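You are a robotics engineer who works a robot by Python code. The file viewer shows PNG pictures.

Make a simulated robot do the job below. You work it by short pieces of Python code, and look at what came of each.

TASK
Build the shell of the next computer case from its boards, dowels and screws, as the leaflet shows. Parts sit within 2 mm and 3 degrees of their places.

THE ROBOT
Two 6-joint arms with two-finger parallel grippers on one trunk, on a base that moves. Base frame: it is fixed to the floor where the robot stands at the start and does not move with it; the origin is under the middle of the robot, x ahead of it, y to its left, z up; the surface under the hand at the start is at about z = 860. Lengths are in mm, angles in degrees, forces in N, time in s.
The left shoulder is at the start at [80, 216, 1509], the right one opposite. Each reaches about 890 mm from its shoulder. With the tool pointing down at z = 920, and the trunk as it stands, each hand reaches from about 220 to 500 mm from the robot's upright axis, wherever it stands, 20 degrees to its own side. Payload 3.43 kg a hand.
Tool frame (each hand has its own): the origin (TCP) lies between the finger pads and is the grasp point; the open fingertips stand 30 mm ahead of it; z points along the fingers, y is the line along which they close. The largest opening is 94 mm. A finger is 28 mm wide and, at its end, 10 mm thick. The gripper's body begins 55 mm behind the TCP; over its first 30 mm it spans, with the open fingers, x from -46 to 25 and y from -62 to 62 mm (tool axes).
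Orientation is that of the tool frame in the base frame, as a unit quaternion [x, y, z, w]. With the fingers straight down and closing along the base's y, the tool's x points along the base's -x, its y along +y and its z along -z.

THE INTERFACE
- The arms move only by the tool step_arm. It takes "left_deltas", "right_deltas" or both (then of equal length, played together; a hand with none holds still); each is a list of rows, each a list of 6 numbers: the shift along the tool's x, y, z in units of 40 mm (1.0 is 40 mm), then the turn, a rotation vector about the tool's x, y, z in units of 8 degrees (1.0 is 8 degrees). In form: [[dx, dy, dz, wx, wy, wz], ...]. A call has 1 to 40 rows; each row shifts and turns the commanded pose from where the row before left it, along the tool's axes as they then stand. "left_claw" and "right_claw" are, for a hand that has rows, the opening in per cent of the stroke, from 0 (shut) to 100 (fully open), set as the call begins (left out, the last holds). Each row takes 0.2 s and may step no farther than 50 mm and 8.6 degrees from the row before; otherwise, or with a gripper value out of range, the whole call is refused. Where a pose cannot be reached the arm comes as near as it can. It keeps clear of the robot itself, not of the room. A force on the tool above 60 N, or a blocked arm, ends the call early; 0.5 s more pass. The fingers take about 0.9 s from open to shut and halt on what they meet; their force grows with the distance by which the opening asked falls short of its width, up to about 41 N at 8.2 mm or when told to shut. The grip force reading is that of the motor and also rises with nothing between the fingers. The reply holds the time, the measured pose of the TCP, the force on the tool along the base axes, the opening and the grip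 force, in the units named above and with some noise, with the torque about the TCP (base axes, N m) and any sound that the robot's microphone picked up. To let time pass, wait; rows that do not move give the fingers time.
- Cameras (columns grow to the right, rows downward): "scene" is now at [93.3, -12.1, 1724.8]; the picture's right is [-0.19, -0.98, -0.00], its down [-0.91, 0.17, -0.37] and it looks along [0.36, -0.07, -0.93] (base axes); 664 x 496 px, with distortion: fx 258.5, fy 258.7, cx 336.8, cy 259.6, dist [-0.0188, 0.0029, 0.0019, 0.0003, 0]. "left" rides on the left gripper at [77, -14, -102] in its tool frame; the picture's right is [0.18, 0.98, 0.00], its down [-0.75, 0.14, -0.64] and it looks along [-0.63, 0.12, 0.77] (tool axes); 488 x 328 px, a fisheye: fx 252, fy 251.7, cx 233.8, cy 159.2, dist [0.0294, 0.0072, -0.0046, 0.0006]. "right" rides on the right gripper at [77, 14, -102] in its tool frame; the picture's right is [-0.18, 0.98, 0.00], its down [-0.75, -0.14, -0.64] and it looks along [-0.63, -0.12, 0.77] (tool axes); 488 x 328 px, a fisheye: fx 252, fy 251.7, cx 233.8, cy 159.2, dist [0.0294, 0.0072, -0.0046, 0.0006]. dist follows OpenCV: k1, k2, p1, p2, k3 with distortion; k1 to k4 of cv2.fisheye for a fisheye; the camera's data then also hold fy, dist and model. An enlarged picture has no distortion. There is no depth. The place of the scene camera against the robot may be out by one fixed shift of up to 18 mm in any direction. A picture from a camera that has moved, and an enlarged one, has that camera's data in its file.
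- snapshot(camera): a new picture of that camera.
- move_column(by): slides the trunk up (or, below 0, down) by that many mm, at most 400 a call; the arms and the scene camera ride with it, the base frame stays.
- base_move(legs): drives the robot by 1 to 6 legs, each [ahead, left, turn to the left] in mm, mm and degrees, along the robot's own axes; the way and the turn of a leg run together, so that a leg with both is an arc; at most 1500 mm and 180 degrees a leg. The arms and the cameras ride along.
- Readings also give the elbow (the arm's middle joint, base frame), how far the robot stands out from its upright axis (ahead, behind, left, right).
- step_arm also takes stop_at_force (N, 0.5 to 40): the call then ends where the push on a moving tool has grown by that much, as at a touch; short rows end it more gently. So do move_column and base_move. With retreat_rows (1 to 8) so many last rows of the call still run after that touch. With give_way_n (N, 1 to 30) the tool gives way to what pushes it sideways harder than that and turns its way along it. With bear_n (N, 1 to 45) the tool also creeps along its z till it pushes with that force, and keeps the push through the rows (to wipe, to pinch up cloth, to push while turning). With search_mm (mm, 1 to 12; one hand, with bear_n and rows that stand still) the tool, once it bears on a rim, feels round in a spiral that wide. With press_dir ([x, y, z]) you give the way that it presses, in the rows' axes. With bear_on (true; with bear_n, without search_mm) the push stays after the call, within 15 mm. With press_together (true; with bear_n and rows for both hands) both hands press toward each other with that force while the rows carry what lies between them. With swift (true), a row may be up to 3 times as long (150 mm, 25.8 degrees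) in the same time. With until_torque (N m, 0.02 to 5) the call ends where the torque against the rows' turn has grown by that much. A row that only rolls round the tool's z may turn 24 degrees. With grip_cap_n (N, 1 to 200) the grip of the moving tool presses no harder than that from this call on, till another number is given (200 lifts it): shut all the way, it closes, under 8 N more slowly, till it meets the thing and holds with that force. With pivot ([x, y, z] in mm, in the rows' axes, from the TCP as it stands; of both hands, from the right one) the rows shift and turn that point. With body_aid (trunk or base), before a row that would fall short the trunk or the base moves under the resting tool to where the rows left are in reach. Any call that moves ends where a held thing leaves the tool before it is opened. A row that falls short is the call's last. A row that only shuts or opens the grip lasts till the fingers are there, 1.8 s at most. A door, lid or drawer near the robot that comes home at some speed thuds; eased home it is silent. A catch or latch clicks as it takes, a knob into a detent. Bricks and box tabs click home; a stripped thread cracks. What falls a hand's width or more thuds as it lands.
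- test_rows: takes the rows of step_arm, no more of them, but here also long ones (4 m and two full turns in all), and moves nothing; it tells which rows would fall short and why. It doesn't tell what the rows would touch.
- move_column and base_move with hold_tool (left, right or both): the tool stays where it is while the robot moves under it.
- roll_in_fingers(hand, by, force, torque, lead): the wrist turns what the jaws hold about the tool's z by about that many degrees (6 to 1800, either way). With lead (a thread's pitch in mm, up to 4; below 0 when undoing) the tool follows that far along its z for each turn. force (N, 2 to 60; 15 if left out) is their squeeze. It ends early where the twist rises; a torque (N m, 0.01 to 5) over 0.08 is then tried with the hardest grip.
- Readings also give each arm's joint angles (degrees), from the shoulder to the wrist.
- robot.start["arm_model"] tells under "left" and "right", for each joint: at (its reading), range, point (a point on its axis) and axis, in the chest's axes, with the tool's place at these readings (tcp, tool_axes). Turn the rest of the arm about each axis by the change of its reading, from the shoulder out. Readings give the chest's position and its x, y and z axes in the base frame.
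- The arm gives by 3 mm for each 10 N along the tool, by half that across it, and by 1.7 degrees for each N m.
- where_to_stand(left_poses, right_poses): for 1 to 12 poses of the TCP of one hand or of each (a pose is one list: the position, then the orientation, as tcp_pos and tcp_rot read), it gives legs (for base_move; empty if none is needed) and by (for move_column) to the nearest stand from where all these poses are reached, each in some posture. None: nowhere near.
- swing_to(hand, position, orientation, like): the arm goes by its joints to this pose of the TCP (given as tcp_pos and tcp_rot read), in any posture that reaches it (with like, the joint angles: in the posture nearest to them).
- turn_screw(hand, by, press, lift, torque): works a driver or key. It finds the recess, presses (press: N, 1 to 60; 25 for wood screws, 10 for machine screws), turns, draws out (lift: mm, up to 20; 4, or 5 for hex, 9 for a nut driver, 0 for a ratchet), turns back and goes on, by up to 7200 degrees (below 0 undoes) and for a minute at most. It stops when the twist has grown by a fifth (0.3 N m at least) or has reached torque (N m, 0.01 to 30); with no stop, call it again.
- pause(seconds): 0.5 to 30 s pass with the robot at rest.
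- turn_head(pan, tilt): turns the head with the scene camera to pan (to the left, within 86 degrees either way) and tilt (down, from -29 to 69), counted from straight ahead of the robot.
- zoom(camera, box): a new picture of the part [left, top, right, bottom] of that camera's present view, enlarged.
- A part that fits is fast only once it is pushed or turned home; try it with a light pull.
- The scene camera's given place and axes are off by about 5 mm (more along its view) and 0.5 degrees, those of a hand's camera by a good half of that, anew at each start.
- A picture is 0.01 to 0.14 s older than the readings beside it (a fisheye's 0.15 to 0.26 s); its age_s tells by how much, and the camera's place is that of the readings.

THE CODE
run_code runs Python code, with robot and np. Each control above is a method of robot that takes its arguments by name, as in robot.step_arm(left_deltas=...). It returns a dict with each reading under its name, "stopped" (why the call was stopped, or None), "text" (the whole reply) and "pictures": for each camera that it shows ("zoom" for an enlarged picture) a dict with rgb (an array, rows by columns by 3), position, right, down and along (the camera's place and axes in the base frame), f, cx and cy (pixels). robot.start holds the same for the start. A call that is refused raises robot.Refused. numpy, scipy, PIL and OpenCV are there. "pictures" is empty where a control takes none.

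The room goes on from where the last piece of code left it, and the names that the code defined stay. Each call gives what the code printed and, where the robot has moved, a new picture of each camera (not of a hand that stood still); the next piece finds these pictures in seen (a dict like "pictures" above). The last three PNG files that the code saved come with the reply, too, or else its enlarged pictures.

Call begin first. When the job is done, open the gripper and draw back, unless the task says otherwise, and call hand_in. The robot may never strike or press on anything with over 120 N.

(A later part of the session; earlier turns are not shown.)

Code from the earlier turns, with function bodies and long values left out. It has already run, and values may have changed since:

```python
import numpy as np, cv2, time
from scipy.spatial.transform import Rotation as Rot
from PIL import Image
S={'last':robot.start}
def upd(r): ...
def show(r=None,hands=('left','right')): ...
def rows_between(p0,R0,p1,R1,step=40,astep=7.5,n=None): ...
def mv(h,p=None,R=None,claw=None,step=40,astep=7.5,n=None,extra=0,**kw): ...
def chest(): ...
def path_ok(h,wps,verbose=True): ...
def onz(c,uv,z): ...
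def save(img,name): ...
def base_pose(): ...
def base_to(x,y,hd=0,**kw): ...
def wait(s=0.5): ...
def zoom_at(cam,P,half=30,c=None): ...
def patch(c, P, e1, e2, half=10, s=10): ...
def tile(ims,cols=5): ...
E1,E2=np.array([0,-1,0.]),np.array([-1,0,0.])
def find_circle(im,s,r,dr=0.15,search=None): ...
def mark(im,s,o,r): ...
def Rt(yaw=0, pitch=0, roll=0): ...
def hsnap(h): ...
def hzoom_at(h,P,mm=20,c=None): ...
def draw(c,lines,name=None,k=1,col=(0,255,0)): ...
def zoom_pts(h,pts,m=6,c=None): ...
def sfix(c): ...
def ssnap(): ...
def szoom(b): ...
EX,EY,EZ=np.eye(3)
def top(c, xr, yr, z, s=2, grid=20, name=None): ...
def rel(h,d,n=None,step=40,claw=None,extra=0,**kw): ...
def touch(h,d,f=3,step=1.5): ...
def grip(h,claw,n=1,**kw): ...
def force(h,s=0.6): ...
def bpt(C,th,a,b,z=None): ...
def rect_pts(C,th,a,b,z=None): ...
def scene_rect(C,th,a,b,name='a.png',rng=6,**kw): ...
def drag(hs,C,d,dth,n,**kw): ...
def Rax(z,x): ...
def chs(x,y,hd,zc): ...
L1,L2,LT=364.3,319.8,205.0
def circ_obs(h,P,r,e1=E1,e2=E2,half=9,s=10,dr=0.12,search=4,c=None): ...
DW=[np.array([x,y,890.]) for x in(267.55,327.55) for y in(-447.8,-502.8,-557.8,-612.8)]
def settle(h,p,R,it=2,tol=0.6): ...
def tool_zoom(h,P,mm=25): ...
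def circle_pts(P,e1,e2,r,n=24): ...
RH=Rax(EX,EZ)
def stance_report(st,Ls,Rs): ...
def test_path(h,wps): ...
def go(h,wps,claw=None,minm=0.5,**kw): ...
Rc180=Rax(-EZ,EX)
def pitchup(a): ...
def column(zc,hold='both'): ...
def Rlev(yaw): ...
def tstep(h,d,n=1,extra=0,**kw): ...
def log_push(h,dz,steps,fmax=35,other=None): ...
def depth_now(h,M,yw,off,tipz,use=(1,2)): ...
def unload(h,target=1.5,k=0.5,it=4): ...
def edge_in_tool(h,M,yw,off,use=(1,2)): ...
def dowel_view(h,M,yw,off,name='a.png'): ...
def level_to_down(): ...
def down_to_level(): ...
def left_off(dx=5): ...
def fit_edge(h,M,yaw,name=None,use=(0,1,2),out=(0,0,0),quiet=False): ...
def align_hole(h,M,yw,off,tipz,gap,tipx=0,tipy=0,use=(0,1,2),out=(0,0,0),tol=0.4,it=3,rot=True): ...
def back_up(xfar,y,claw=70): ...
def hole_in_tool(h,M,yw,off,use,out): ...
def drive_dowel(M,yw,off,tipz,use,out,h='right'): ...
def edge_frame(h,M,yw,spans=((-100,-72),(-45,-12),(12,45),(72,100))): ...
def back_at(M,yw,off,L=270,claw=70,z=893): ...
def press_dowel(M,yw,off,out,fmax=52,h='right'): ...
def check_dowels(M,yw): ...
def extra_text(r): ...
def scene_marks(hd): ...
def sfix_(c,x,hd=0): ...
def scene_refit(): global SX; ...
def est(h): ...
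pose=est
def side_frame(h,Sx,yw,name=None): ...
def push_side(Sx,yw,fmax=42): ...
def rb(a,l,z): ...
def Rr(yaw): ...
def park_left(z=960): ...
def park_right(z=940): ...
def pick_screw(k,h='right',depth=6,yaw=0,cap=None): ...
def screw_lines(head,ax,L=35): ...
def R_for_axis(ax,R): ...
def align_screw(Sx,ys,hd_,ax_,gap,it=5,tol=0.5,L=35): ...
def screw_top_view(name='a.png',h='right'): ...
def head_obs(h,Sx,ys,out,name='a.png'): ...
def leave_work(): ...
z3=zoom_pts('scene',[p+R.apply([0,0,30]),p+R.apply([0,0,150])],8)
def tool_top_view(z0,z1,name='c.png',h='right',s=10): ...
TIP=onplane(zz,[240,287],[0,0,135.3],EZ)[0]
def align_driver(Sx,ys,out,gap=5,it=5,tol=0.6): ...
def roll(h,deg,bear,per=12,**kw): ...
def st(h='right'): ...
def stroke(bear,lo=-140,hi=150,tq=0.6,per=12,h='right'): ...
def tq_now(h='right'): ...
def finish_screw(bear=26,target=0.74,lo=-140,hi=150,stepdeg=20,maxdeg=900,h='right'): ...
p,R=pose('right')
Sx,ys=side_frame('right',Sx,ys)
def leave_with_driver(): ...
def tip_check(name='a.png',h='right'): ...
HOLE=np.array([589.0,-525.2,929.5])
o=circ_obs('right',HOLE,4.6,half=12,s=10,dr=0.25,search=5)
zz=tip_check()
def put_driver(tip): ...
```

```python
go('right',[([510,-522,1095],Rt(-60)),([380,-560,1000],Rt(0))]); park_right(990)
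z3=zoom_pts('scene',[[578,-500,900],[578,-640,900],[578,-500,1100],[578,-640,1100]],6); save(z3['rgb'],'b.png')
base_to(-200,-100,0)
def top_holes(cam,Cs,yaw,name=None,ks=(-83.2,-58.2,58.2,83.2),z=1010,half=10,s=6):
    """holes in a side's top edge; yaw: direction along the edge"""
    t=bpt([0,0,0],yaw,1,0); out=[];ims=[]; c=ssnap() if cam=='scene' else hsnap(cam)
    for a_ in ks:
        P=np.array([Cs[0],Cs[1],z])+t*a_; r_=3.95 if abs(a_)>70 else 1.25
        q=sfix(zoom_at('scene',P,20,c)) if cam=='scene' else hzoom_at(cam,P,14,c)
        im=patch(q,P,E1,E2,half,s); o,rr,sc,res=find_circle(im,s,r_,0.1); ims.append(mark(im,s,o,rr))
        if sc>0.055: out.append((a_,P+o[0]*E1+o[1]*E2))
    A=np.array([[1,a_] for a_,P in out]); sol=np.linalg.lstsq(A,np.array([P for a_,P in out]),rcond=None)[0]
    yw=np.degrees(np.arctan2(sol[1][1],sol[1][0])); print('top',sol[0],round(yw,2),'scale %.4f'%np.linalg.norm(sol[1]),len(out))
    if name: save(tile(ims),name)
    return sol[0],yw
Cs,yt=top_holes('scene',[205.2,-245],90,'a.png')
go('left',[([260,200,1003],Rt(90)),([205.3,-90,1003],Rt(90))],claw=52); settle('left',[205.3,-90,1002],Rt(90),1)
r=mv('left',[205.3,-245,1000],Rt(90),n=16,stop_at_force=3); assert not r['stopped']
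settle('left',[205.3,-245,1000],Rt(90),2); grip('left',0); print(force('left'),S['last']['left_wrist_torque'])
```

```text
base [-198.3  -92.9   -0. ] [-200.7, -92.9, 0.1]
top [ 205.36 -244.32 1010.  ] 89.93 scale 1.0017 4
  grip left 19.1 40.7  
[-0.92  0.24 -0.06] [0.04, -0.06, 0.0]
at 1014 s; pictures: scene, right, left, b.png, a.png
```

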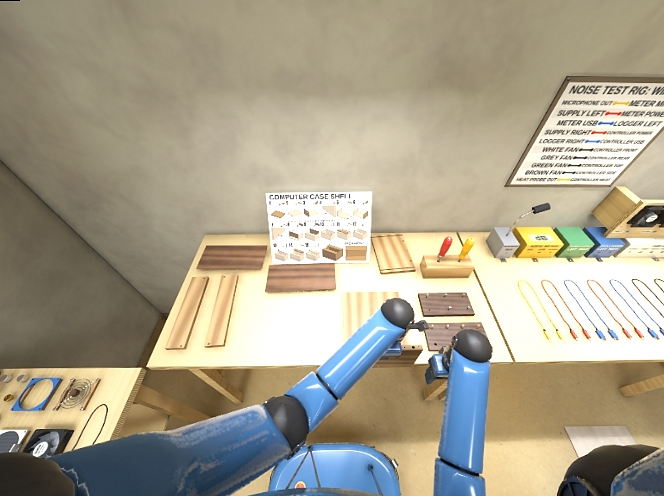

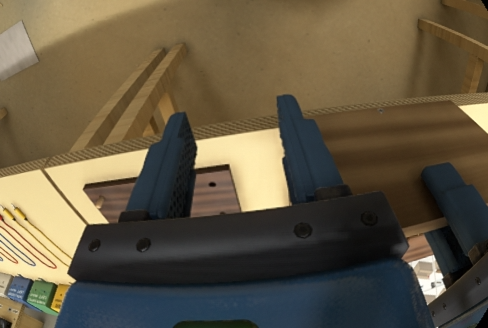

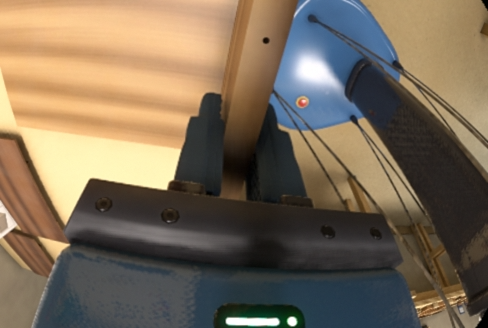

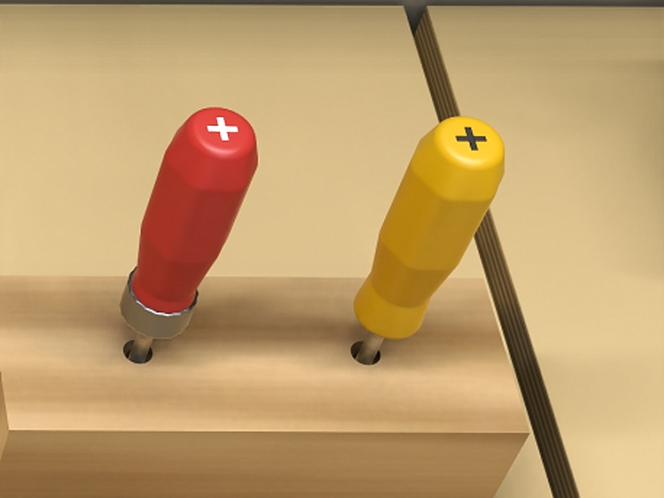

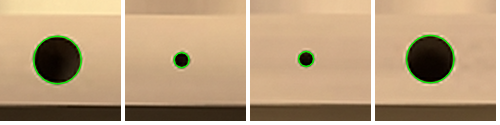

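```python
go('right',([150,-560,990],Rt(0)))
CA=np.array([340.3,-245,875])
r=drag(['left'],CA,[300-340.3,190,0],0,24); show(hands=['left']); CA=np.array([300,-55,875.])
r=drag(['left'],CA,[0,0,0],-90,24); show(hands=['left'])
```

```text
drag None 
t 1020.5 stopped: None
  left [164.0, -58.0, 1000.5] x [-0.008, -1.0, -0.008] z [-0.003, 0.008, -1.0] F [1.6, -4.0, 1.0] T [0.37, -0.05, -0.37] w 19.1 g 40.6
drag None 
t 1025.6 stopped: None
  left [296.8, 84.3, 1000.3] x [-1.0, -0.01, -0.006] z [0.006, 0.0, -1.0] F [-1.9, 1.7, 4.4] T [0.08, 0.1, 0.19] w 19.1 g 41.1
at 1026 s; pictures: scene, right, left
```

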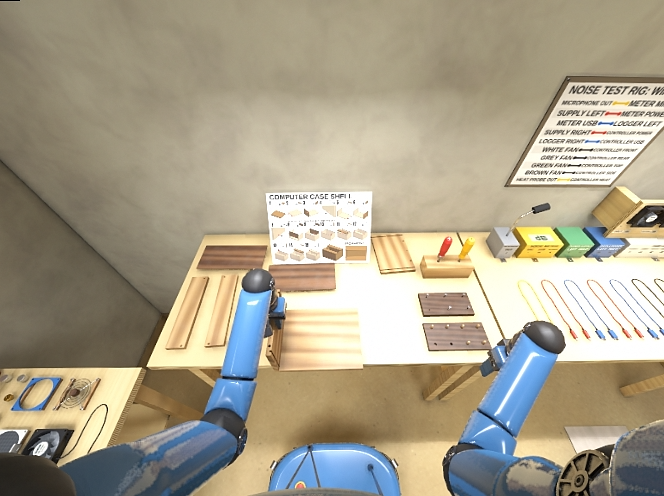

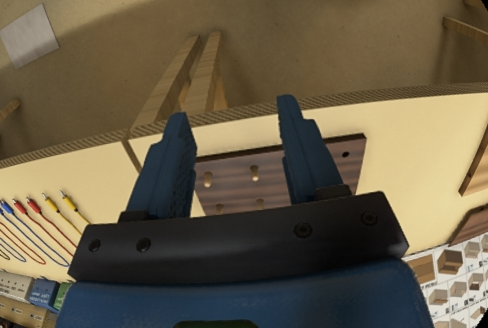

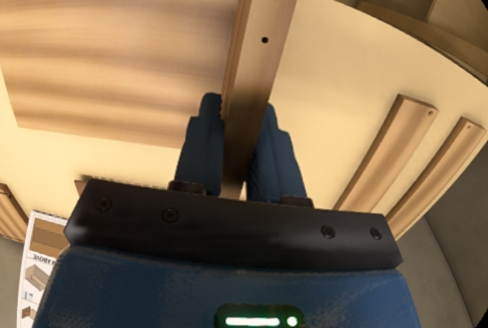

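```python
rel('left',[0,0,1.0])
r=drag(['left'],CA,[0,0,0],-90.3,24); show(hands=['left'])
r=drag(['left'],CA,[3,-57,0],0,10); show(hands=['left'])
grip('left',52,2); p,R=pose('left'); r=mv('left',[p[0],20+20,1003],R,n=12,stop_at_force=3); assert not r['stopped']
go('left',([330,330,1000],Rt(0))); wait()
Cs,yt=top_holes('scene',[438,-112],90,'a.png')
Cb,thb=scene_rect([Cs[0]-142.5,Cs[1],875],yt,220,270,'b.png',edges=(0,2,3))
```

```text
drag None 
t 1031.2 stopped: None
  left [438.2, -54.5, 1001.2] x [-0.003, 1.0, -0.007] z [0.001, -0.007, -1.0] F [0.4, 2.2, 2.4] T [0.01, 0.0, 0.34] w 19.1 g 41.0
drag None 
t 1033.4 stopped: None
  left [439.4, -111.8, 999.4] x [0.017, 1.0, -0.007] z [0.001, -0.007, -1.0] F [-1.7, 3.3, 1.1] T [-0.08, 0.07, -0.28] w 19.1 g 41.1
  grip left 49.2 0.0  
top [ 439.95 -110.36 1010.  ] 88.81 scale 1.0007 4
rect [ 296.87 -107.39  875.  ] 88.88 n 75 med 0.12
at 1045 s; pictures: scene, left, a.png, b.png
```

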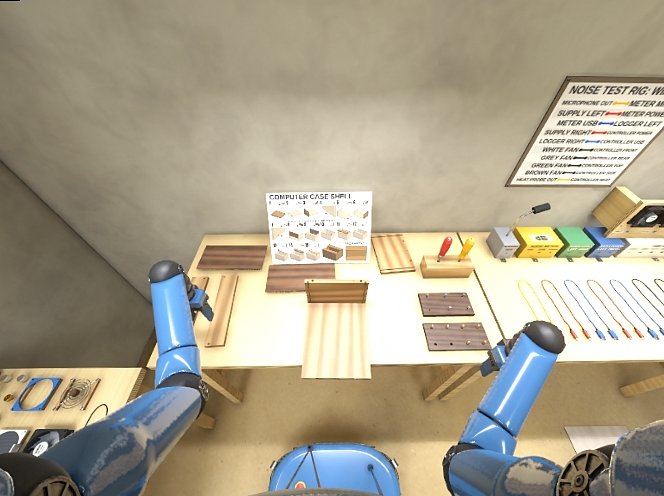

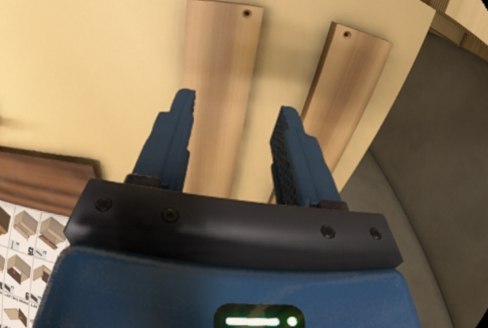

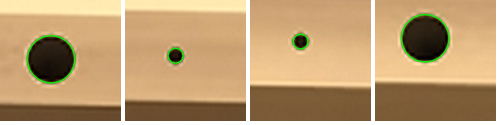

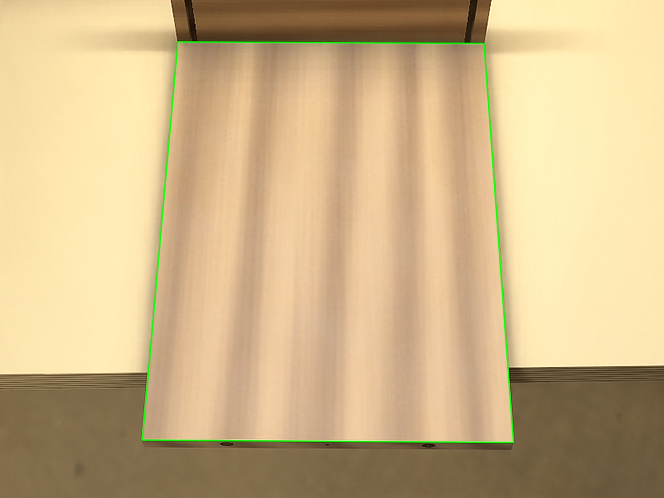

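```python
C2,th2=scene_rect([692,-361,875],5.5,220,150,'a.png',edges=(0,1,2,3))
go('left',(rb(430,480,1000),Rr(30))); go('right',(rb(430,-300,1000),Rr(0)))
base_to(-45,-270,0); go('right',([520,-400,985],Rt(0))); p,R=pose('left'); go('left',(p+[40,0,0],R))
column(1440,None)
P=bpt(C2,th2,-70,0,920); go('right',(P,Rt(th2)),claw=100)
touch('right',[0,0,-20],3,1.0); print(pose('right')[0])
r=upd(robot.step_arm(right_deltas=[[0]*6]*8,bear_n=16)); show(hands=['right'])
p,R=pose('right'); rows=rows_between(p,R,p+[-60,14,0],R,n=10)
r=upd(robot.step_arm(right_deltas=rows,bear_n=16)); show(hands=['right']); print(extra_text(r))
z3=szoom([300,235,420,340]); save(z3['rgb'],'b.png')
```

```text
rect [ 691.24 -361.94  875.  ] 5.63 n 100 med 0.33
base [ -42.  -275.8    0.1] [-45.0, -276.6, 0.0]
column [-42.6, -274.9, 1441.1] None 
  > stopped in row 17 (right hand): the force on the tool changed by as much as was asked; the commanded pose now lies on the row's line, as far along as the tool got 
[ 622.55 -368.63  904.93]
t 1060.8 stopped: None
  right [622.6, -369.0, 904.7] x [-0.995, -0.096, -0.002] z [0.002, 0.0, -1.0] F [1.7, 0.6, 6.6] T [0.09, 0.11, 0.03] w 93.9 g 0.0
t 1063.3 stopped: None
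  right [566.1, -354.7, 904.9] x [-0.995, -0.096, -0.01] z [0.01, 0.002, -1.0] F [5.3, -2.2, 14.7] T [0.09, 0.04, -0.03] w 93.7 g 0.0
at 1063 s; pictures: scene, right, left, a.png, b.png
```

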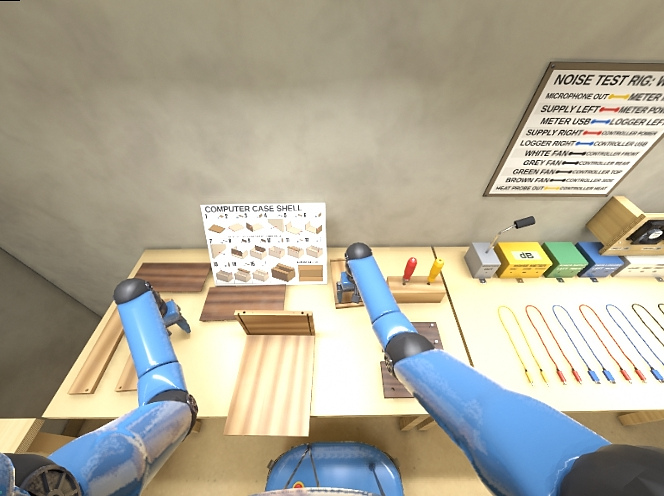

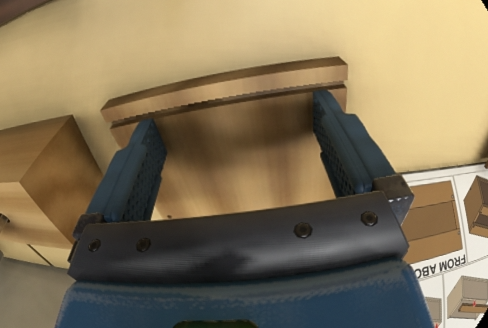

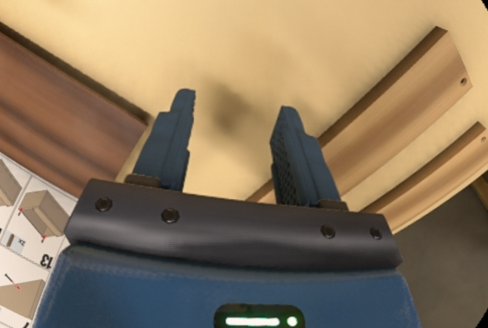

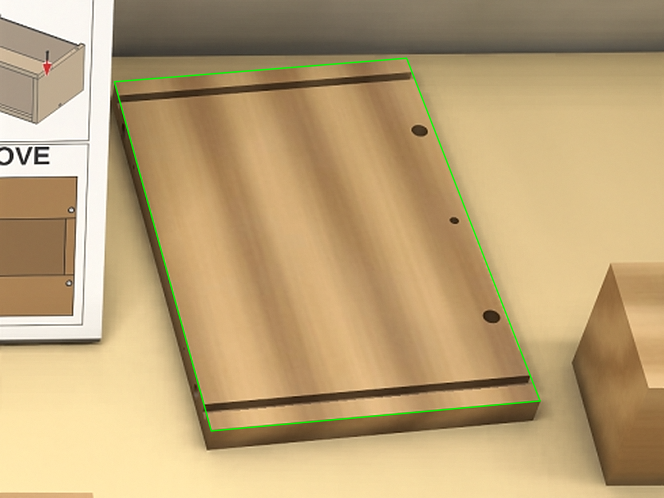

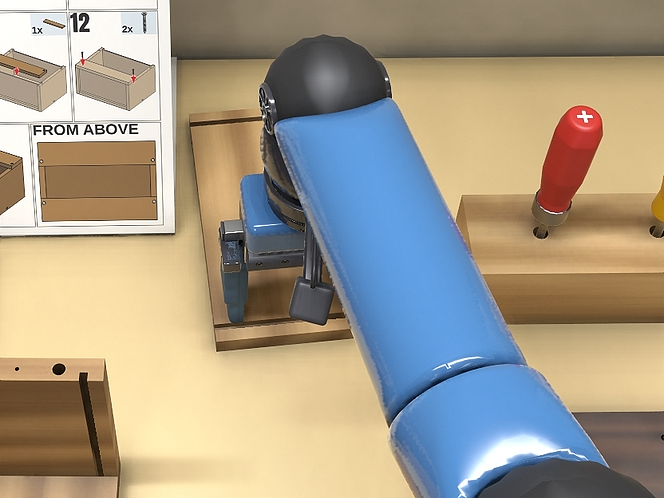

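```python
upd(robot.step_arm(right_deltas=[[0]*6]*8,bear_n=20))
p,R=pose('right'); rows=rows_between(p,R,p+[-80,28,0],Rt(3),n=14)
r=upd(robot.step_arm(right_deltas=rows,bear_n=20)); show(hands=['right']); c1=hsnap('right')
p,R=pose('right'); rows=rows_between(p,R,p+[-70,4,0],Rt(1),n=12)
r=upd(robot.step_arm(right_deltas=rows,bear_n=20)); show(hands=['right'])
rel('right',[0,0,40],n=5); go('right',([470,-540,955],Rt(0))); wait()
save(c1['rgb'],'b.png')
a=zoom_pts('scene',[[350,-200,875],[650,-200,875],[350,-460,875],[650,-460,875]],2); top(a,(340,660),(-480,-200),875,2,20,'a.png');
```

```text
t 1068.4 stopped: None
  right [485.5, -327.3, 903.9] x [-0.999, -0.052, -0.004] z [0.004, 0.0, -1.0] F [4.5, -2.5, 20.8] T [-0.06, 0.05, -0.11] w 93.7 g 0.1
t 1071.3 stopped: None
  right [415.6, -321.6, 904.5] x [-1.0, -0.024, 0.0] z [0.0, -0.002, -1.0] F [2.8, -1.1, 20.1] T [-0.04, -0.21, 0.06] w 94.3 g 0.0
at 1075 s; pictures: scene, right, b.png, a.png
```

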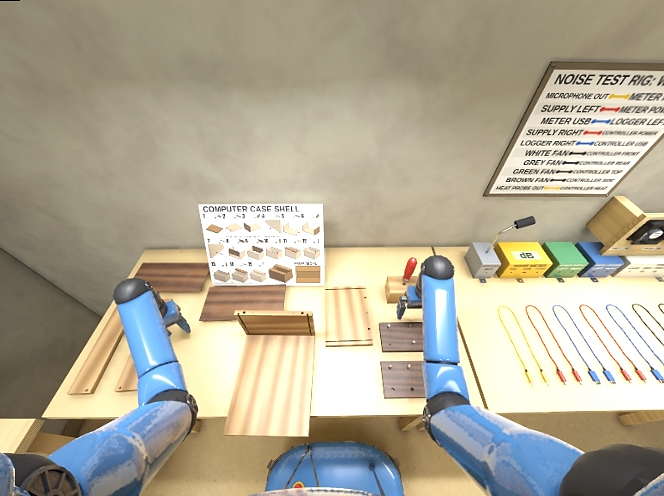

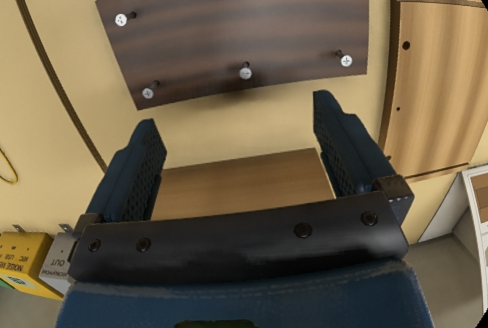

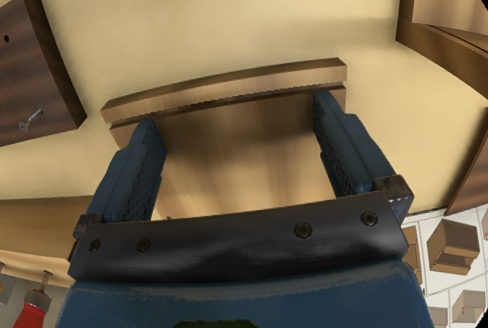

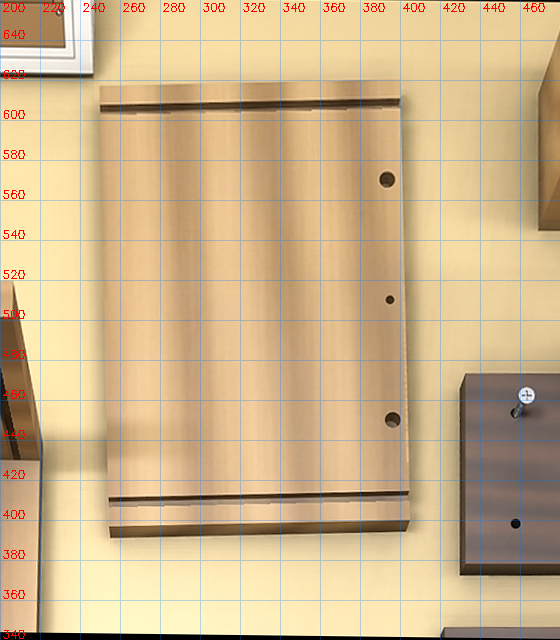

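```python
z3=szoom([190,195,340,330]); save(z3['rgb'],'b.png')
C2,th2=scene_rect([508,-327,875],1.3,220,150,None)
go('right',[(bpt(C2,th2,45,0,950),Rt(th2)),(bpt(C2,th2,45,0,915),Rt(th2))])
touch('right',[0,0,-14],3,1.0)
r=upd(robot.step_arm(right_deltas=[[0]*6]*16,bear_n=20)); show(hands=['right'])
p,R=pose('right'); rows=rows_between(p,R,p+[-120,0,0],Rt(0),n=20)
r=upd(robot.step_arm(right_deltas=rows,bear_n=20)); show(hands=['right'])
p,R=pose('right'); rows=rows_between(p,R,p+[-125,0,0],Rt(0),n=20); print(robot.test_rows(right_deltas=rows)['text'])
r=upd(robot.step_arm(right_deltas=rows,bear_n=20)); show(hands=['right'])
rel('right',[0,0,40],n=5); go('right',([430,-540,955],Rt(0))); wait()
C2,th2=scene_rect([270,-327,875],0,220,150,'a.png',rng=12)
```

```text
rect [ 508.9  -327.43  875.  ] 1.2 n 100 med 0.16
  > stopped in row 13 (right hand): the force on the tool changed by as much as was asked; the commanded pose now lies on the row's line, as far along as the tool got 
t 1083.9 stopped: None
  right [554.3, -326.5, 904.6] x [-1.0, -0.022, -0.002] z [0.002, 0.0, -1.0] F [-2.7, -2.4, 18.6] T [-0.06, 0.12, 0.04] w 94.4 g 0.0
t 1088.3 stopped: None
  right [440.4, -324.3, 906.6] x [-1.0, -0.002, -0.01] z [0.01, 0.0, -1.0] F [10.0, -0.5, 20.8] T [-0.11, -0.05, 0.03] w 93.8 g 0.1
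every row is in reach
t 1092.6 stopped: None
  right [315.9, -324.7, 903.8] x [-1.0, 0.006, -0.002] z [0.002, -0.0, -1.0] F [9.3, -0.6, 21.4] T [-0.21, -0.01, 0.11] w 93.7 g 0.0
rect [ 270.49 -324.79  875.  ] -0.57 n 75 med 0.18
at 1097 s; pictures: scene, right, b.png, a.png
```

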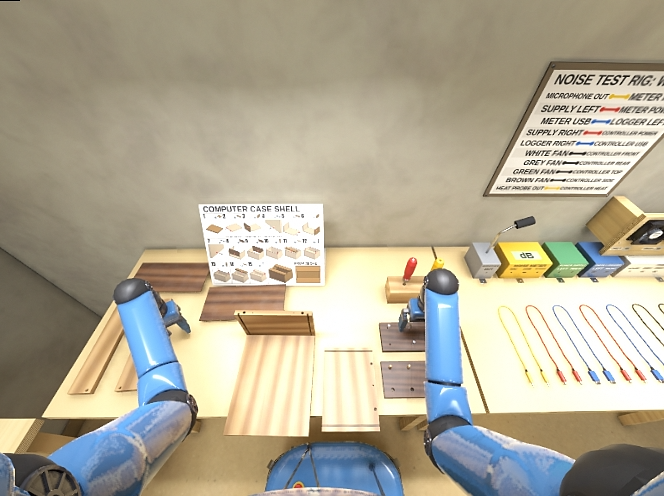

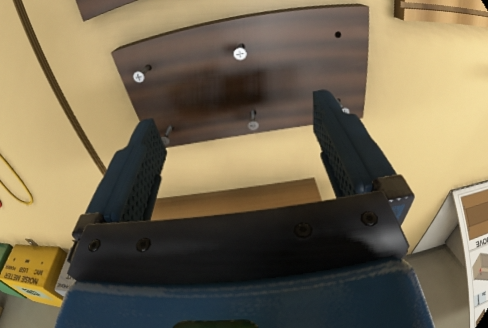

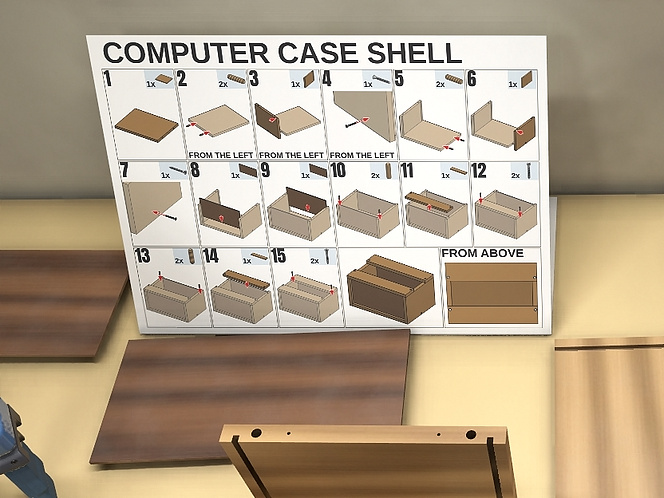

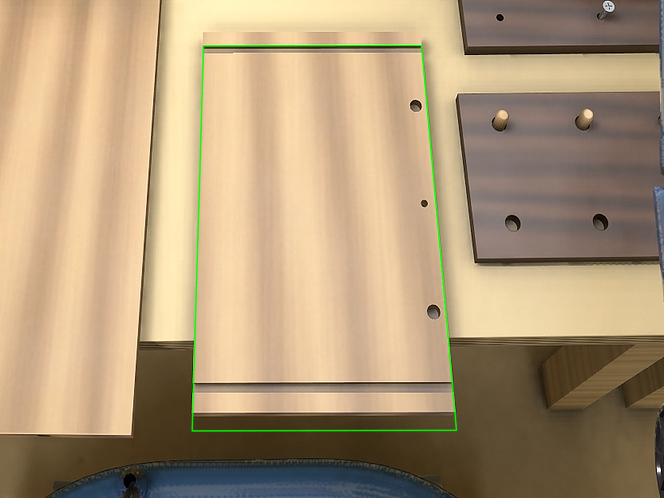

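```python
column(1509,None)
go('right',[([430,-325,980],Rt(0)),([412,-325,935],Rt(0))])
r=mv('right',[412,-325,893.5],Rt(0),n=10,stop_at_force=4); assert not r['stopped']
r=mv('right',[387,-325,893.5],Rt(0),step=4,stop_at_force=8)
rel('right',[5,0,0]); rel('right',[0,0,60]); go('right',([330,-460,960],Rt(0))); wait()
C2,th2=scene_rect([263.5,-325,875],0,220,150,'a.png',rng=5)
def pick_dowel(k,h='right',depth=12,yaw=0):
    P=DW[k]; T=P+[0,0,30-depth]; R=Rt(yaw)
    go(h,(T+[0,0,20],R),claw=24); settle(h,T+[0,0,20],R,1)
    r=mv(h,T,R,n=6,stop_at_force=4); assert not r['stopped']
    for i in range(6):
        wait(); o=circ_obs(h,P,2.9,half=7,search=3); p,_=pose(h); d=o['P']-p; print('  offset',d,round(o['r'],2),round(o['sc'],3)); dz=d[2]; d[2]=0
        if np.linalg.norm(d)<0.5: break
        assert np.linalg.norm(d)<3
        if i<5: rel(h,d*0.8)
    grip(h,0); F=force(h); print('  F',F)
    r=rel(h,[0,0,18],n=6,stop_at_force=10); assert not r['stopped']
    rel(h,[0,0,40]); wait(); show(hands=[h]); return -dz+30
def dowel_check(tipz,name='b.png',h='right'):
    zz=tool_zoom(h,[0,0,34],22)
    draw(zz,[circle_pts([0,0,tipz-30],EX,EY,2.9),circle_pts([0,0,tipz-1.1],EX,EY,4)],name,1.2)
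tipz=pick_dowel(4); print(tipz); dowel_check(tipz)
```

```text
column [-42.7, -275.3, 1508.3] None 
rect [ 262.1  -325.39  875.  ] 0.11 n 100 med 0.42
  offset [  1.58   0.83 -17.86] 2.81 0.055
  offset [  0.78   0.76 -18.2 ] 2.82 0.05
  offset [  0.38  -0.16 -17.55] 2.82 0.048
  grip right 6.0 41.0  
  F [0.3  0.06 0.16]
t 1120.0 stopped: None
  right [329.0, -447.8, 964.6] x [-1.0, 0.002, -0.002] z [0.002, -0.002, -1.0] F [-0.2, -0.2, 0.3] T [0.02, -0.01, 0.0] w 6.0 g 40.9
47.552717574745316
at 1120 s; pictures: scene, right, left, a.png, b.png
```

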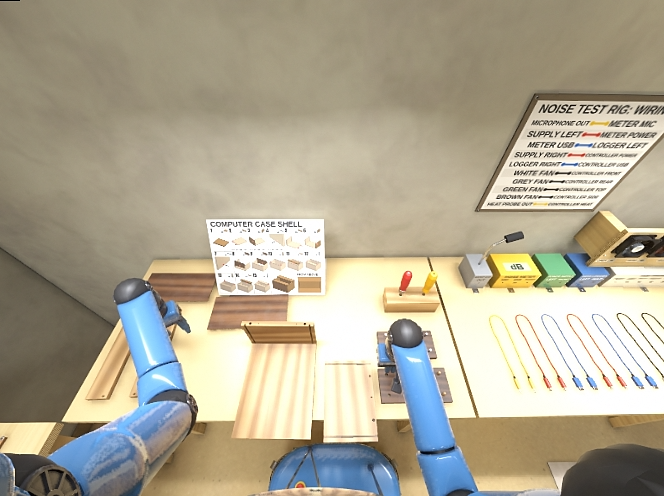

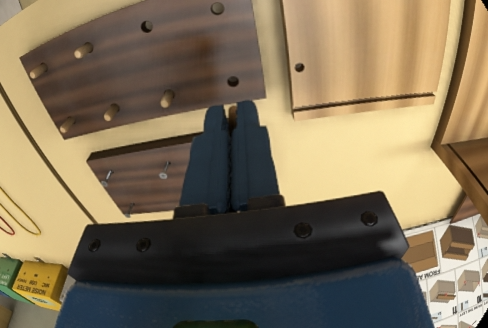

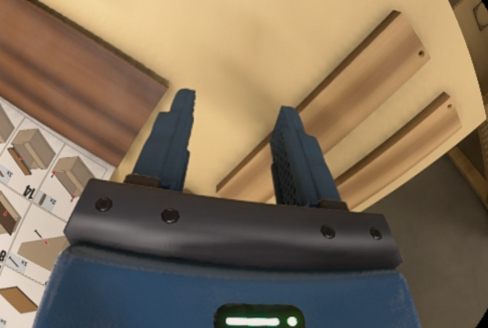

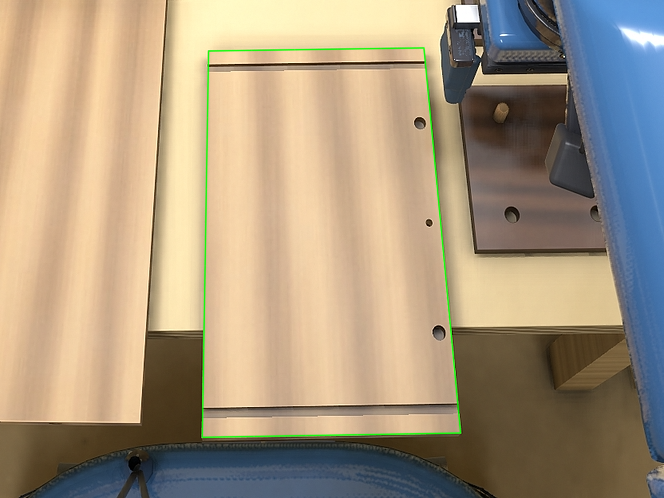

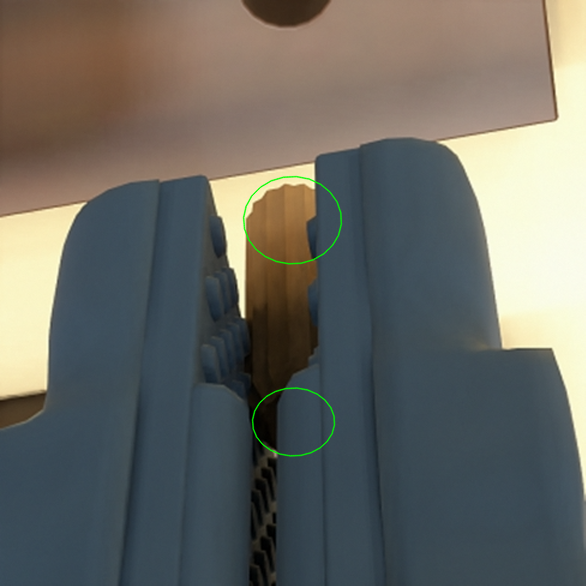

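```python
park_right(975)
base_to(-100,145,0); base_to(-100,145,-57); show()
def Rback(yw,a=30): 
    a=np.radians(a); return Rot.from_euler('z',yw,degrees=True)*Rax([-np.sin(a),0,-np.cos(a)],[1,0,0])
print(path_ok('left',[([540,-60,1010],Rt(-90)),([530,-150,985],Rc180),([510,-168,930],Rback(-1,20)),([490,-168,896],Rback(-1))]))
for zc in (1440,1460): stance_report((-100,145,-57,zc),[([474,-170,895.5],Rback(-1)),([460,-170,895.5],Rback(-1)),([490,-170,935],Rback(-1))],[([80,-165,867.5],RH)])
```

```text
base [-99.3 141.    0.1] [-100.6, 139.2, 0.0]
base [-101.3  143.7  -57.6] [-103.3, 145.5, -57.7]
t 1128.6 stopped: None
  left [556.4, 2.7, 997.1] x [-0.886, 0.464, 0.001] z [-0.002, -0.001, -1.0] F [0.2, 0.4, -0.5] T [0.04, 0.01, 0.0] w 49.2 g 0.0
  right [-179.8, -294.9, 974.8] x [-0.538, 0.843, -0.001] z [0.003, 0.001, -1.0] F [0.0, -0.2, -0.7] T [0.0, 0.03, -0.02] w 6.0 g 41.2
  wp [ 540.  -60. 1010.] q [  26.47   21.68    0.     80.26    0.   -101.95  -58.82] worst 13.0
  wp [ 530. -150.  985.] q [  17.57   29.77    0.     62.86    0.    -92.64 -139.92] worst 13.0
  wp [ 510. -168.  930.] q [  19.27   50.52    0.     12.46   12.17  -78.12 -146.6 ] worst -11.9
  wp [ 490. -168.  896.] q [  19.89   47.6     0.     12.46   17.32  -80.7  -148.61] worst -42.2
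-42.19337327594588
(-100, 145, -57, 1440)
   l [474.0, -170.0, 896.0] [] wrist(robot) [634.0, 395.0]
   l [460.0, -170.0, 896.0] [([17, 45, 26, 18, -95, -143], 20), ([17, 45, 26, -162, 95, 37], 2)] wrist(robot) [626.0, 383.0]
   l [490, -170, 935] [([19, 49, 26, 18, -99, -144], 16), ([19, 49, 26, -162, 99, 36], 2)] wrist(robot) [643.0, 408.0]
   r [80.0, -165.0, 868.0] [([-9, -17, 71, 117, -57, 46], 47), ([-9, -17, 71, -63, 57, -134], 38)] wrist(robot) [246.0, -190.0]
(-100, 145, -57, 1460)
   l [474.0, -170.0, 896.0] [] wrist(robot) [634.0, 395.0]
   l [460.0, -170.0, 896.0] [] wrist(robot) [626.0, 383.0]
   l [490, -170, 935] [] wrist(robot) [643.0, 408.0]
   r [80.0, -165.0, 868.0] [([-9, -14, 64, 120, -59, 42], 44), ([-9, -14, 64, -60, 59, -138], 34)] wrist(robot) [246.0, -190.0]
at 1129 s; pictures: scene, right, left
```

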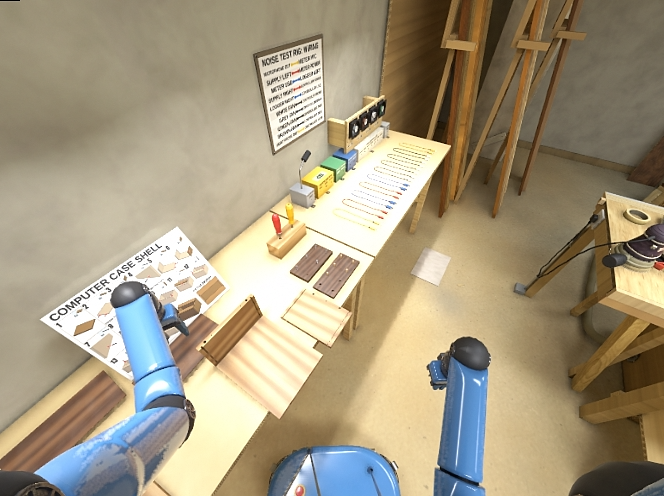

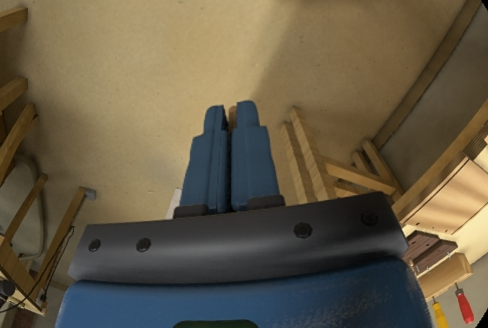

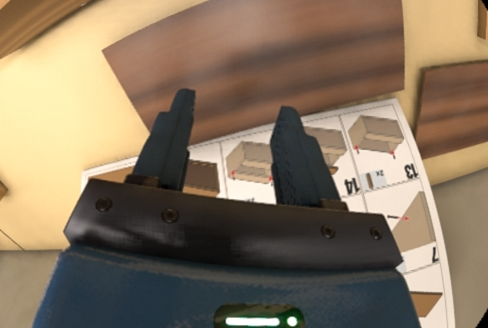

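```python
def fast_ik(h,p,R,ch):
    """closed form; joints for the posture with joint 5 negative"""
    c,C=ch; sg=1 if h=='left' else -1
    pl=C.T@(np.array(p,float)-c); Rl=C.T@R.as_matrix(); W=pl-LT*Rl[:,2]; d=W-np.array([79.7,215.6*sg,0.2])
    rho=np.hypot(d[0],d[1]); D=np.linalg.norm(d)
    if D>L1+L2-1: return None
    az=np.arctan2(d[1],d[0]); e=np.arccos((D*D-L1*L1-L2*L2)/(2*L1*L2)); a=np.arctan2(rho,-d[2])-np.arctan2(L2*np.sin(e),L1+L2*np.cos(e))
    q2=np.degrees(a)-5.83; q3=np.degrees(e)+12.46; ph=np.radians(q2+q3)
    u=np.array([np.cos(az),np.sin(az),0]); f=u*np.sin(ph)-EZ*np.cos(ph); dn=-u*np.cos(ph)-EZ*np.sin(ph); lf=np.cross(EZ,u); z=Rl[:,2]
    q5=-np.degrees(np.arccos(np.clip(z@f,-1,1))); q4=np.degrees(np.arctan2(z@lf,z@dn))
    return np.array([np.degrees(az)*sg,q2,q3,q4,q5]),W
def score(st,Ls,Rs):
    ch=chs(*st); m=[]
    for h,PS in(('left',Ls),('right',Rs)):
        for p,R in PS:
            s_=fast_ik(h,p,R,ch)
            if s_ is None: return -99
            q,W=s_; m+=[(q[2]-25)/2,115+q[4],(-q[4]-15)/2,(164-abs(q[3]))/2,(np.hypot(W[0],W[1])-190)/4,(q[1]+(30 if q[0]<0 else 30-q[0]*0.5))]
    return min(m)
def find_stance(Ls,Rs,xs,ys,hs,zs,top=4):
    res=sorted([(score((x,y,hd,z),Ls,Rs),x,y,hd,z) for x in xs for y in ys for hd in hs for z in zs],reverse=True)
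    for r_ in res[:top]: print('  ',np.round(r_,1).tolist())
    return res[0][1:]
print(fast_ik('left',[460,-170,896],Rback(-1),chs(-100,145,-57,1440))[0],fast_ik('right',[80,-165,867.5],RH,chs(-100,145,-57,1440))[0])
for yh,xe,xb,xr in((-165,150,462,(60,140)),(-45,150,462,(60,140)),(-245,240,552,(150,210)),(-245,213,510,(20,75))):
    print(yh,xe)
    find_stance([([xb-3,yh,895.5],Rback(0)),([xb+25,yh,895.5],Rback(0)),([xb+25,yh,930],Rback(0))],[([x,yh,868],RH) for x in xr],range(-130,-29,20),range(int(yh+180),min(240,int(yh+420)),30),range(-80,-44,7),range(1360,1500,30),2)
```

```text
[ 17.03  45.16  26.04 -18.4  -95.1 ] [ -8.8  -16.62  71.05 117.48 -57.17]
-165 150
   [8.7, -30.0, 165.0, -66.0, 1480.0]
   [7.8, -50.0, 165.0, -73.0, 1480.0]
-45 150
   [7.7, -50.0, 225.0, -59.0, 1480.0]
   [6.4, -70.0, 195.0, -59.0, 1480.0]
-245 240
   [5.8, -30.0, -5.0, -73.0, 1480.0]
   [5.0, -50.0, -35.0, -80.0, 1480.0]
-245 213
   [7.3, -30.0, 55.0, -73.0, 1480.0]
   [6.8, -30.0, 85.0, -80.0, 1480.0]
at 1129 s; pictures: none, as the robot has not moved
```

```python
print(score((-45,140,-66,1470),[([462,-168,895.5],Rback(-1,28)),([490,-168,895.5],Rback(-1,28)),([495,-168,930],Rback(-1,28))],[([60,-165,868],RH),([140,-165,868],RH)]))
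go('left',([490,60,1000],Rt(-60)))
base_to(-101,143,-66); base_to(-45,140,-66); show()
def down_to_level2(y,x=55):
    B=np.array([x-80,y+176,0])
    go('right',[(B+[20,-240,945],Rt(-90)),(B+[20,-230,925],Rc180),(B+[55,-200,895],pitchup(45)),(B+[80,-176,880],pitchup(90))])
def level_to_down2():
    p,R=pose('right'); B=np.array([p[0]-80,p[1]+176,0])
    go('right',[(B+[80,-176,880],pitchup(90)),(B+[55,-200,895],pitchup(45)),(B+[20,-230,925],Rc180),(B+[20,-240,925],Rt(-90))])
park_right(940); down_to_level2(-165)
go('left',[([530,-60,1000],Rt(-100)),([530,-150,985],Rc180)],claw=70)
column(1470,'both')
go('right',([75,-165,867.5],RH)); wait()
M,yw=fit_edge('right',[162,-104.8,867.8],-1.1,'a.png')
def tipcorner(R): return R.apply([-14,0,30])
def back_low(M,yw,off,push=1.0,a=28,claw=70,L=285):
    n=bpt([0,0,0],yw,1,0);t=np.cross(EZ,n); R=Rback(yw,a); P=np.array(M)+t*off+n*L; P[2]=863-R.apply([14,0,30])[2]; P[:2]-=tipcorner(R)[:2]
    go('left',[(P+n*28+[0,0,40],Rback(yw,a-8)),(P+n*12+[0,0,14],R)],claw=claw)
    r=mv('left',P+n*10,R,n=6,stop_at_force=4); assert not r['stopped']
    wait(); p=pose('left')[0]; r=rel('left',P-n*push-p,n=10,stop_at_force=9); wait(); print('backing',pose('left')[0],S['last']['left_mean force'])
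back_low(M,yw,-60,push=11)
M,yw=fit_edge('right',M-[10,0,0],yw,'a.png')
```

```text
6.934472883327942
base [-99.  143.7 -66.1] [-98.2, 143.8, -65.9]
base [-42.2 139.9 -66.1] [-46.3, 139.4, -66.0]
t 1137.4 stopped: None
  left [529.7, -29.5, 1000.2] x [-0.371, 0.929, 0.001] z [-0.006, -0.001, -1.0] F [0.6, 0.5, -0.6] T [0.02, 0.0, 0.03] w 49.2 g 0.0
  right [-184.9, -283.5, 974.8] x [-0.408, 0.913, 0.001] z [0.001, 0.002, -1.0] F [0.8, 1.0, -0.5] T [0.03, 0.01, 0.02] w 6.0 g 40.9
column [-45.7, 139.5, 1473.6] None 
Traceback (most recent call last):
  File "code114", line 15, in <module>
    M,yw=fit_edge('right',[162,-104.8,867.8],-1.1,'a.png')
         ~~~~~~~~^^^^^^^^^^^^^^^^^^^^^^^^^^^^^^^^^^^^^^^^^
  File "code54", line 17, in fit_edge
    if not quiet: print('edge',M,'yaw',round(y2,2),'res',np.abs(s.fun[:-2]).max().round(1),[(k,round(float(o['r']),2)) for k,o in obs])
                                                         ~~~~~~~~~~~~~~~~~~~~~~^^
ValueError: zero-size array to reduction operation maximum which has no identity
at 1153 s; pictures: scene, right, left, 2437_zoom.png, 2438_zoom.png, 2439_zoom.png
```

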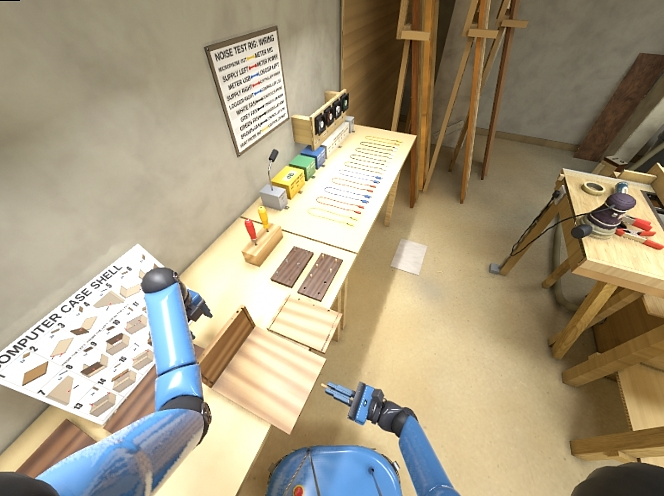

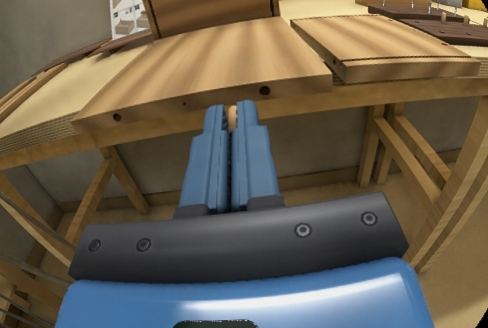

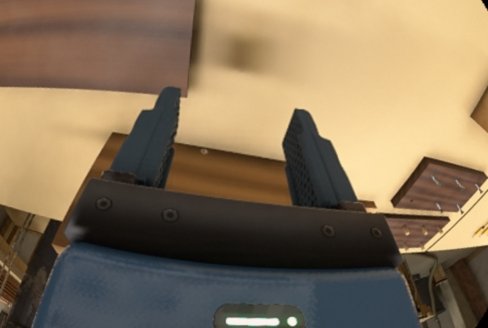

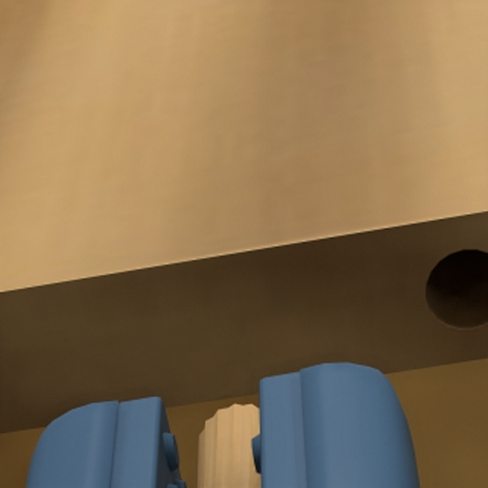

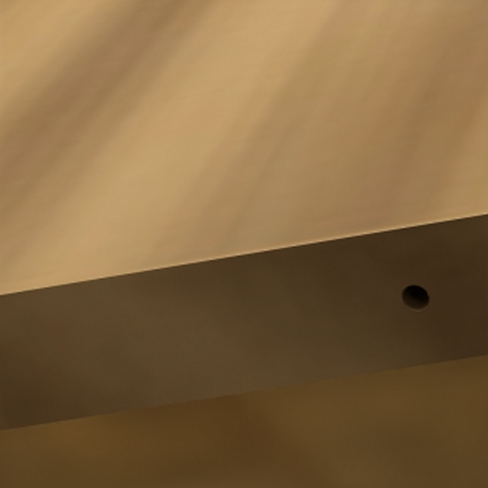

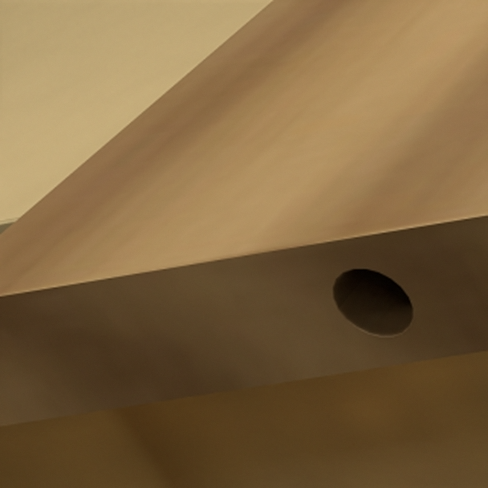

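```python
c=hsnap('right'); print(onz(c,[[265,90],[184,104],[117,117]],867.8))
import os,glob
fs=sorted(glob.glob('*scene*.png'),key=lambda f:int(f.split('_')[0])); print(fs[-8:])
for f in fs[-4:]:
    im=Image.open(f); print(f,{k:str(v)[:400] for k,v in im.info.items()})
```

```text
[[ 143.48 -186.93  867.8 ]
 [ 143.24 -126.19  867.8 ]
 [ 146.31  -65.89  867.8 ]]
[]
at 1153 s; pictures: none, as the robot has not moved
```

```python
OBS={}
def box(name,C,yaw,half,R=None): OBS[name]=(np.array(C,float),R or Rot.from_euler('z',yaw,degrees=True),np.array(half,float))
box('bench',[510,-600,820],0,[305,1130,40]); box('wall',[865,0,1200],0,[50,2000,1000])
box('dowels',[297,-529,875],0,[52,108,16]); box('screws',[424,-529,877],0,[50,98,19]); box('stand',[578,-568,895],0,[36,100,35])
box('red',[590,-524,995],0,[20,20,66]); box('yellow',[590,-610,995],0,[20,20,66])
Rl_=Rot.from_euler('y',-62,degrees=True); box('leaflet',np.array([620,-40,862])+Rl_.apply([160,0,-6]),0,[160,212,6],Rl_)
box('P1',[558,35,869],0,[72,145,10]); box('P2',[662,350,869],0,[72,145,10]); box('rails',[415,400,867],0,[160,112,8])
def set_work(M,yw,nsides,top=False):
    """M: middle of the bottom's near edge; sides: 'far' and/or 'near'"""
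    n=bpt([0,0,0],yw,1,0); M=np.array([M[0],M[1],0.])
    box('bottom',M+n*135+[0,0,867.5],yw,[135,110,7.5])
    for k in('far','near'): OBS.pop(k,None)
    if 'far' in nsides: box('far',M+n*277.5+[0,0,935],yw,[7.5,110,75])
    if 'near' in nsides: box('near',M-n*7.5+[0,0,935],yw,[7.5,110,75])
def hand_pts(h,w):
    sg=1 if h=='right' else -1; P=[]
    for s_ in(1,-1):
        for x in(-14,0,14):
            for z in(30,20,10,-10,-30,-55):
                for y in(w/2,w/2+(10 if z>10 else 15)): P.append([x,s_*y,z])
    P+=[[x,y,z] for x in(-46,-10,25) for y in(-62,-31,0,31,62) for z in(-55,-70,-85)]
    P+=[[52*np.cos(a),56*np.sin(a),z] for a in np.arange(12)*np.pi/6 for z in(-110,-140,-170,-205,-240)]
    P+=[[77+a,14*sg+b,-102+c] for a in(-18,22) for b in(-20,20) for c in(-28,14)]
    return np.array(P,float)
HELD={'left':None,'right':None}
def clearance(h,p,R,ch,w,ignore=()):
    X=p+R.apply(hand_pts(h,w)); rad=np.zeros(len(X))
    if HELD[h] is not None: Y=p+R.apply(HELD[h]); X=np.vstack([X,Y]); rad=np.r_[rad,np.zeros(len(Y))]
    s_=fast_ik(h,p,R,ch)
    if s_ is not None:
        q,W=s_; sg=1 if h=='left' else -1; az=np.radians(q[0]*sg); a=np.radians(q[1]+5.83)
        E=np.array([79.7,215.6*sg,0.2])+L1*np.array([np.cos(az)*np.sin(a),np.sin(az)*np.sin(a),-np.cos(a)])
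        Y=ch[0]+np.linspace(E,W,9)@ch[1].T; X=np.vstack([X,Y]); rad=np.r_[rad,np.linspace(62,48,9)]
    best=(1e9,None)
    for k,(C,Rb,hs) in OBS.items():
        if k in ignore: continue
        d=np.abs(Rb.inv().apply(X-C))-hs; sd=np.linalg.norm(np.maximum(d,0),axis=1)+np.minimum(d.max(1),0)-rad
        if sd.min()<best[0]: best=(float(sd.min()),k)
    return best
def path_clear(h,wps,claw=None,ignore=()):
    p0,R0=pose(h); w=S['last'][h+'_width']; ws=[w] if claw is None else [w,claw*0.94]; worst=(1e9,None,None); ch=chest()
    for j,(p1,R1) in enumerate(wps):
        p1=np.array(p1,float); rv=(R0.inv()*R1).as_rotvec(); n=max(2,int(max(np.linalg.norm(p1-p0)/10,np.degrees(np.linalg.norm(rv))/5)))
        for i in range(1,n+1):
            p=p0+(p1-p0)*i/n
            for w_ in (ws if j==0 else ws[-1:]):
                c_=clearance(h,p,R0*Rot.from_rotvec(rv*i/n),ch,w_,ignore)
                if c_[0]<worst[0]: worst=(round(c_[0],1),c_[1],p.round())
        p0,R0=p1,R1
    return worst
_go=go
def go(h,wps,claw=None,minm=0.5,gap=4,ignore=(),**kw):
    if isinstance(wps,tuple): wps=[wps]
    c_=path_clear(h,wps,claw,ignore)
    if c_[0]<gap: raise RuntimeError('too close: %s'%(c_,))
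    return _go(h,wps,claw,minm,**kw)
_base_to=base_to
def base_clear(x,y,hd,dz=0):
    x0,y0,h0=base_pose(); c,C=chest(); worst=(1e9,None,None)
    seq=[(x0+(x-x0)*f,y0+(y-y0)*f,h0) for f in np.linspace(0,1,max(2,int(np.hypot(x-x0,y-y0)/15)))]+[(x,y,h0+(hd-h0)*f) for f in np.linspace(0,1,max(2,int(abs(hd-h0)/1.5)))]
    for h in('left','right'):
        p,R=pose(h); pl=C.T@(p-c); Rl=Rot.from_matrix(C.T)*R
        for st_ in seq:
            ch=chs(*st_,c[2]+dz); c_=clearance(h,ch[0]+ch[1]@pl,Rot.from_matrix(ch[1])*Rl,ch,S['last'][h+'_width'])
            if c_[0]<worst[0]: worst=(round(c_[0],1),c_[1],h,np.round(st_))
    return worst
def base_to(x,y,hd=0,gap=14,**kw):
    c_=base_clear(x,y,hd)
    if c_[0]<gap: raise RuntimeError('base move too close: %s'%(c_,))
    return _base_to(x,y,hd,**kw)
M,yw=fit_edge('right',[144,-126.3,867.8],-1.3,'a.png'); set_work(M,yw,['far']); box('S2',[262,-325.4,867.5],0,[110,75,7.5])
z3=szoom([180,285,350,440]); draw(z3,[rect_pts(M+bpt([0,0,0],yw,135,0),yw,270,220,875),rect_pts(M+bpt([0,0,0],yw,277.5,0),yw,15,220,1010)],'b.png');
```

```text
edge [ 143.44 -126.63  867.85] yaw -1.48 res 0.7 [(0, 4.0), (1, 1.33), (2, 4.0)]
at 1153 s; pictures: a.png, b.png
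```

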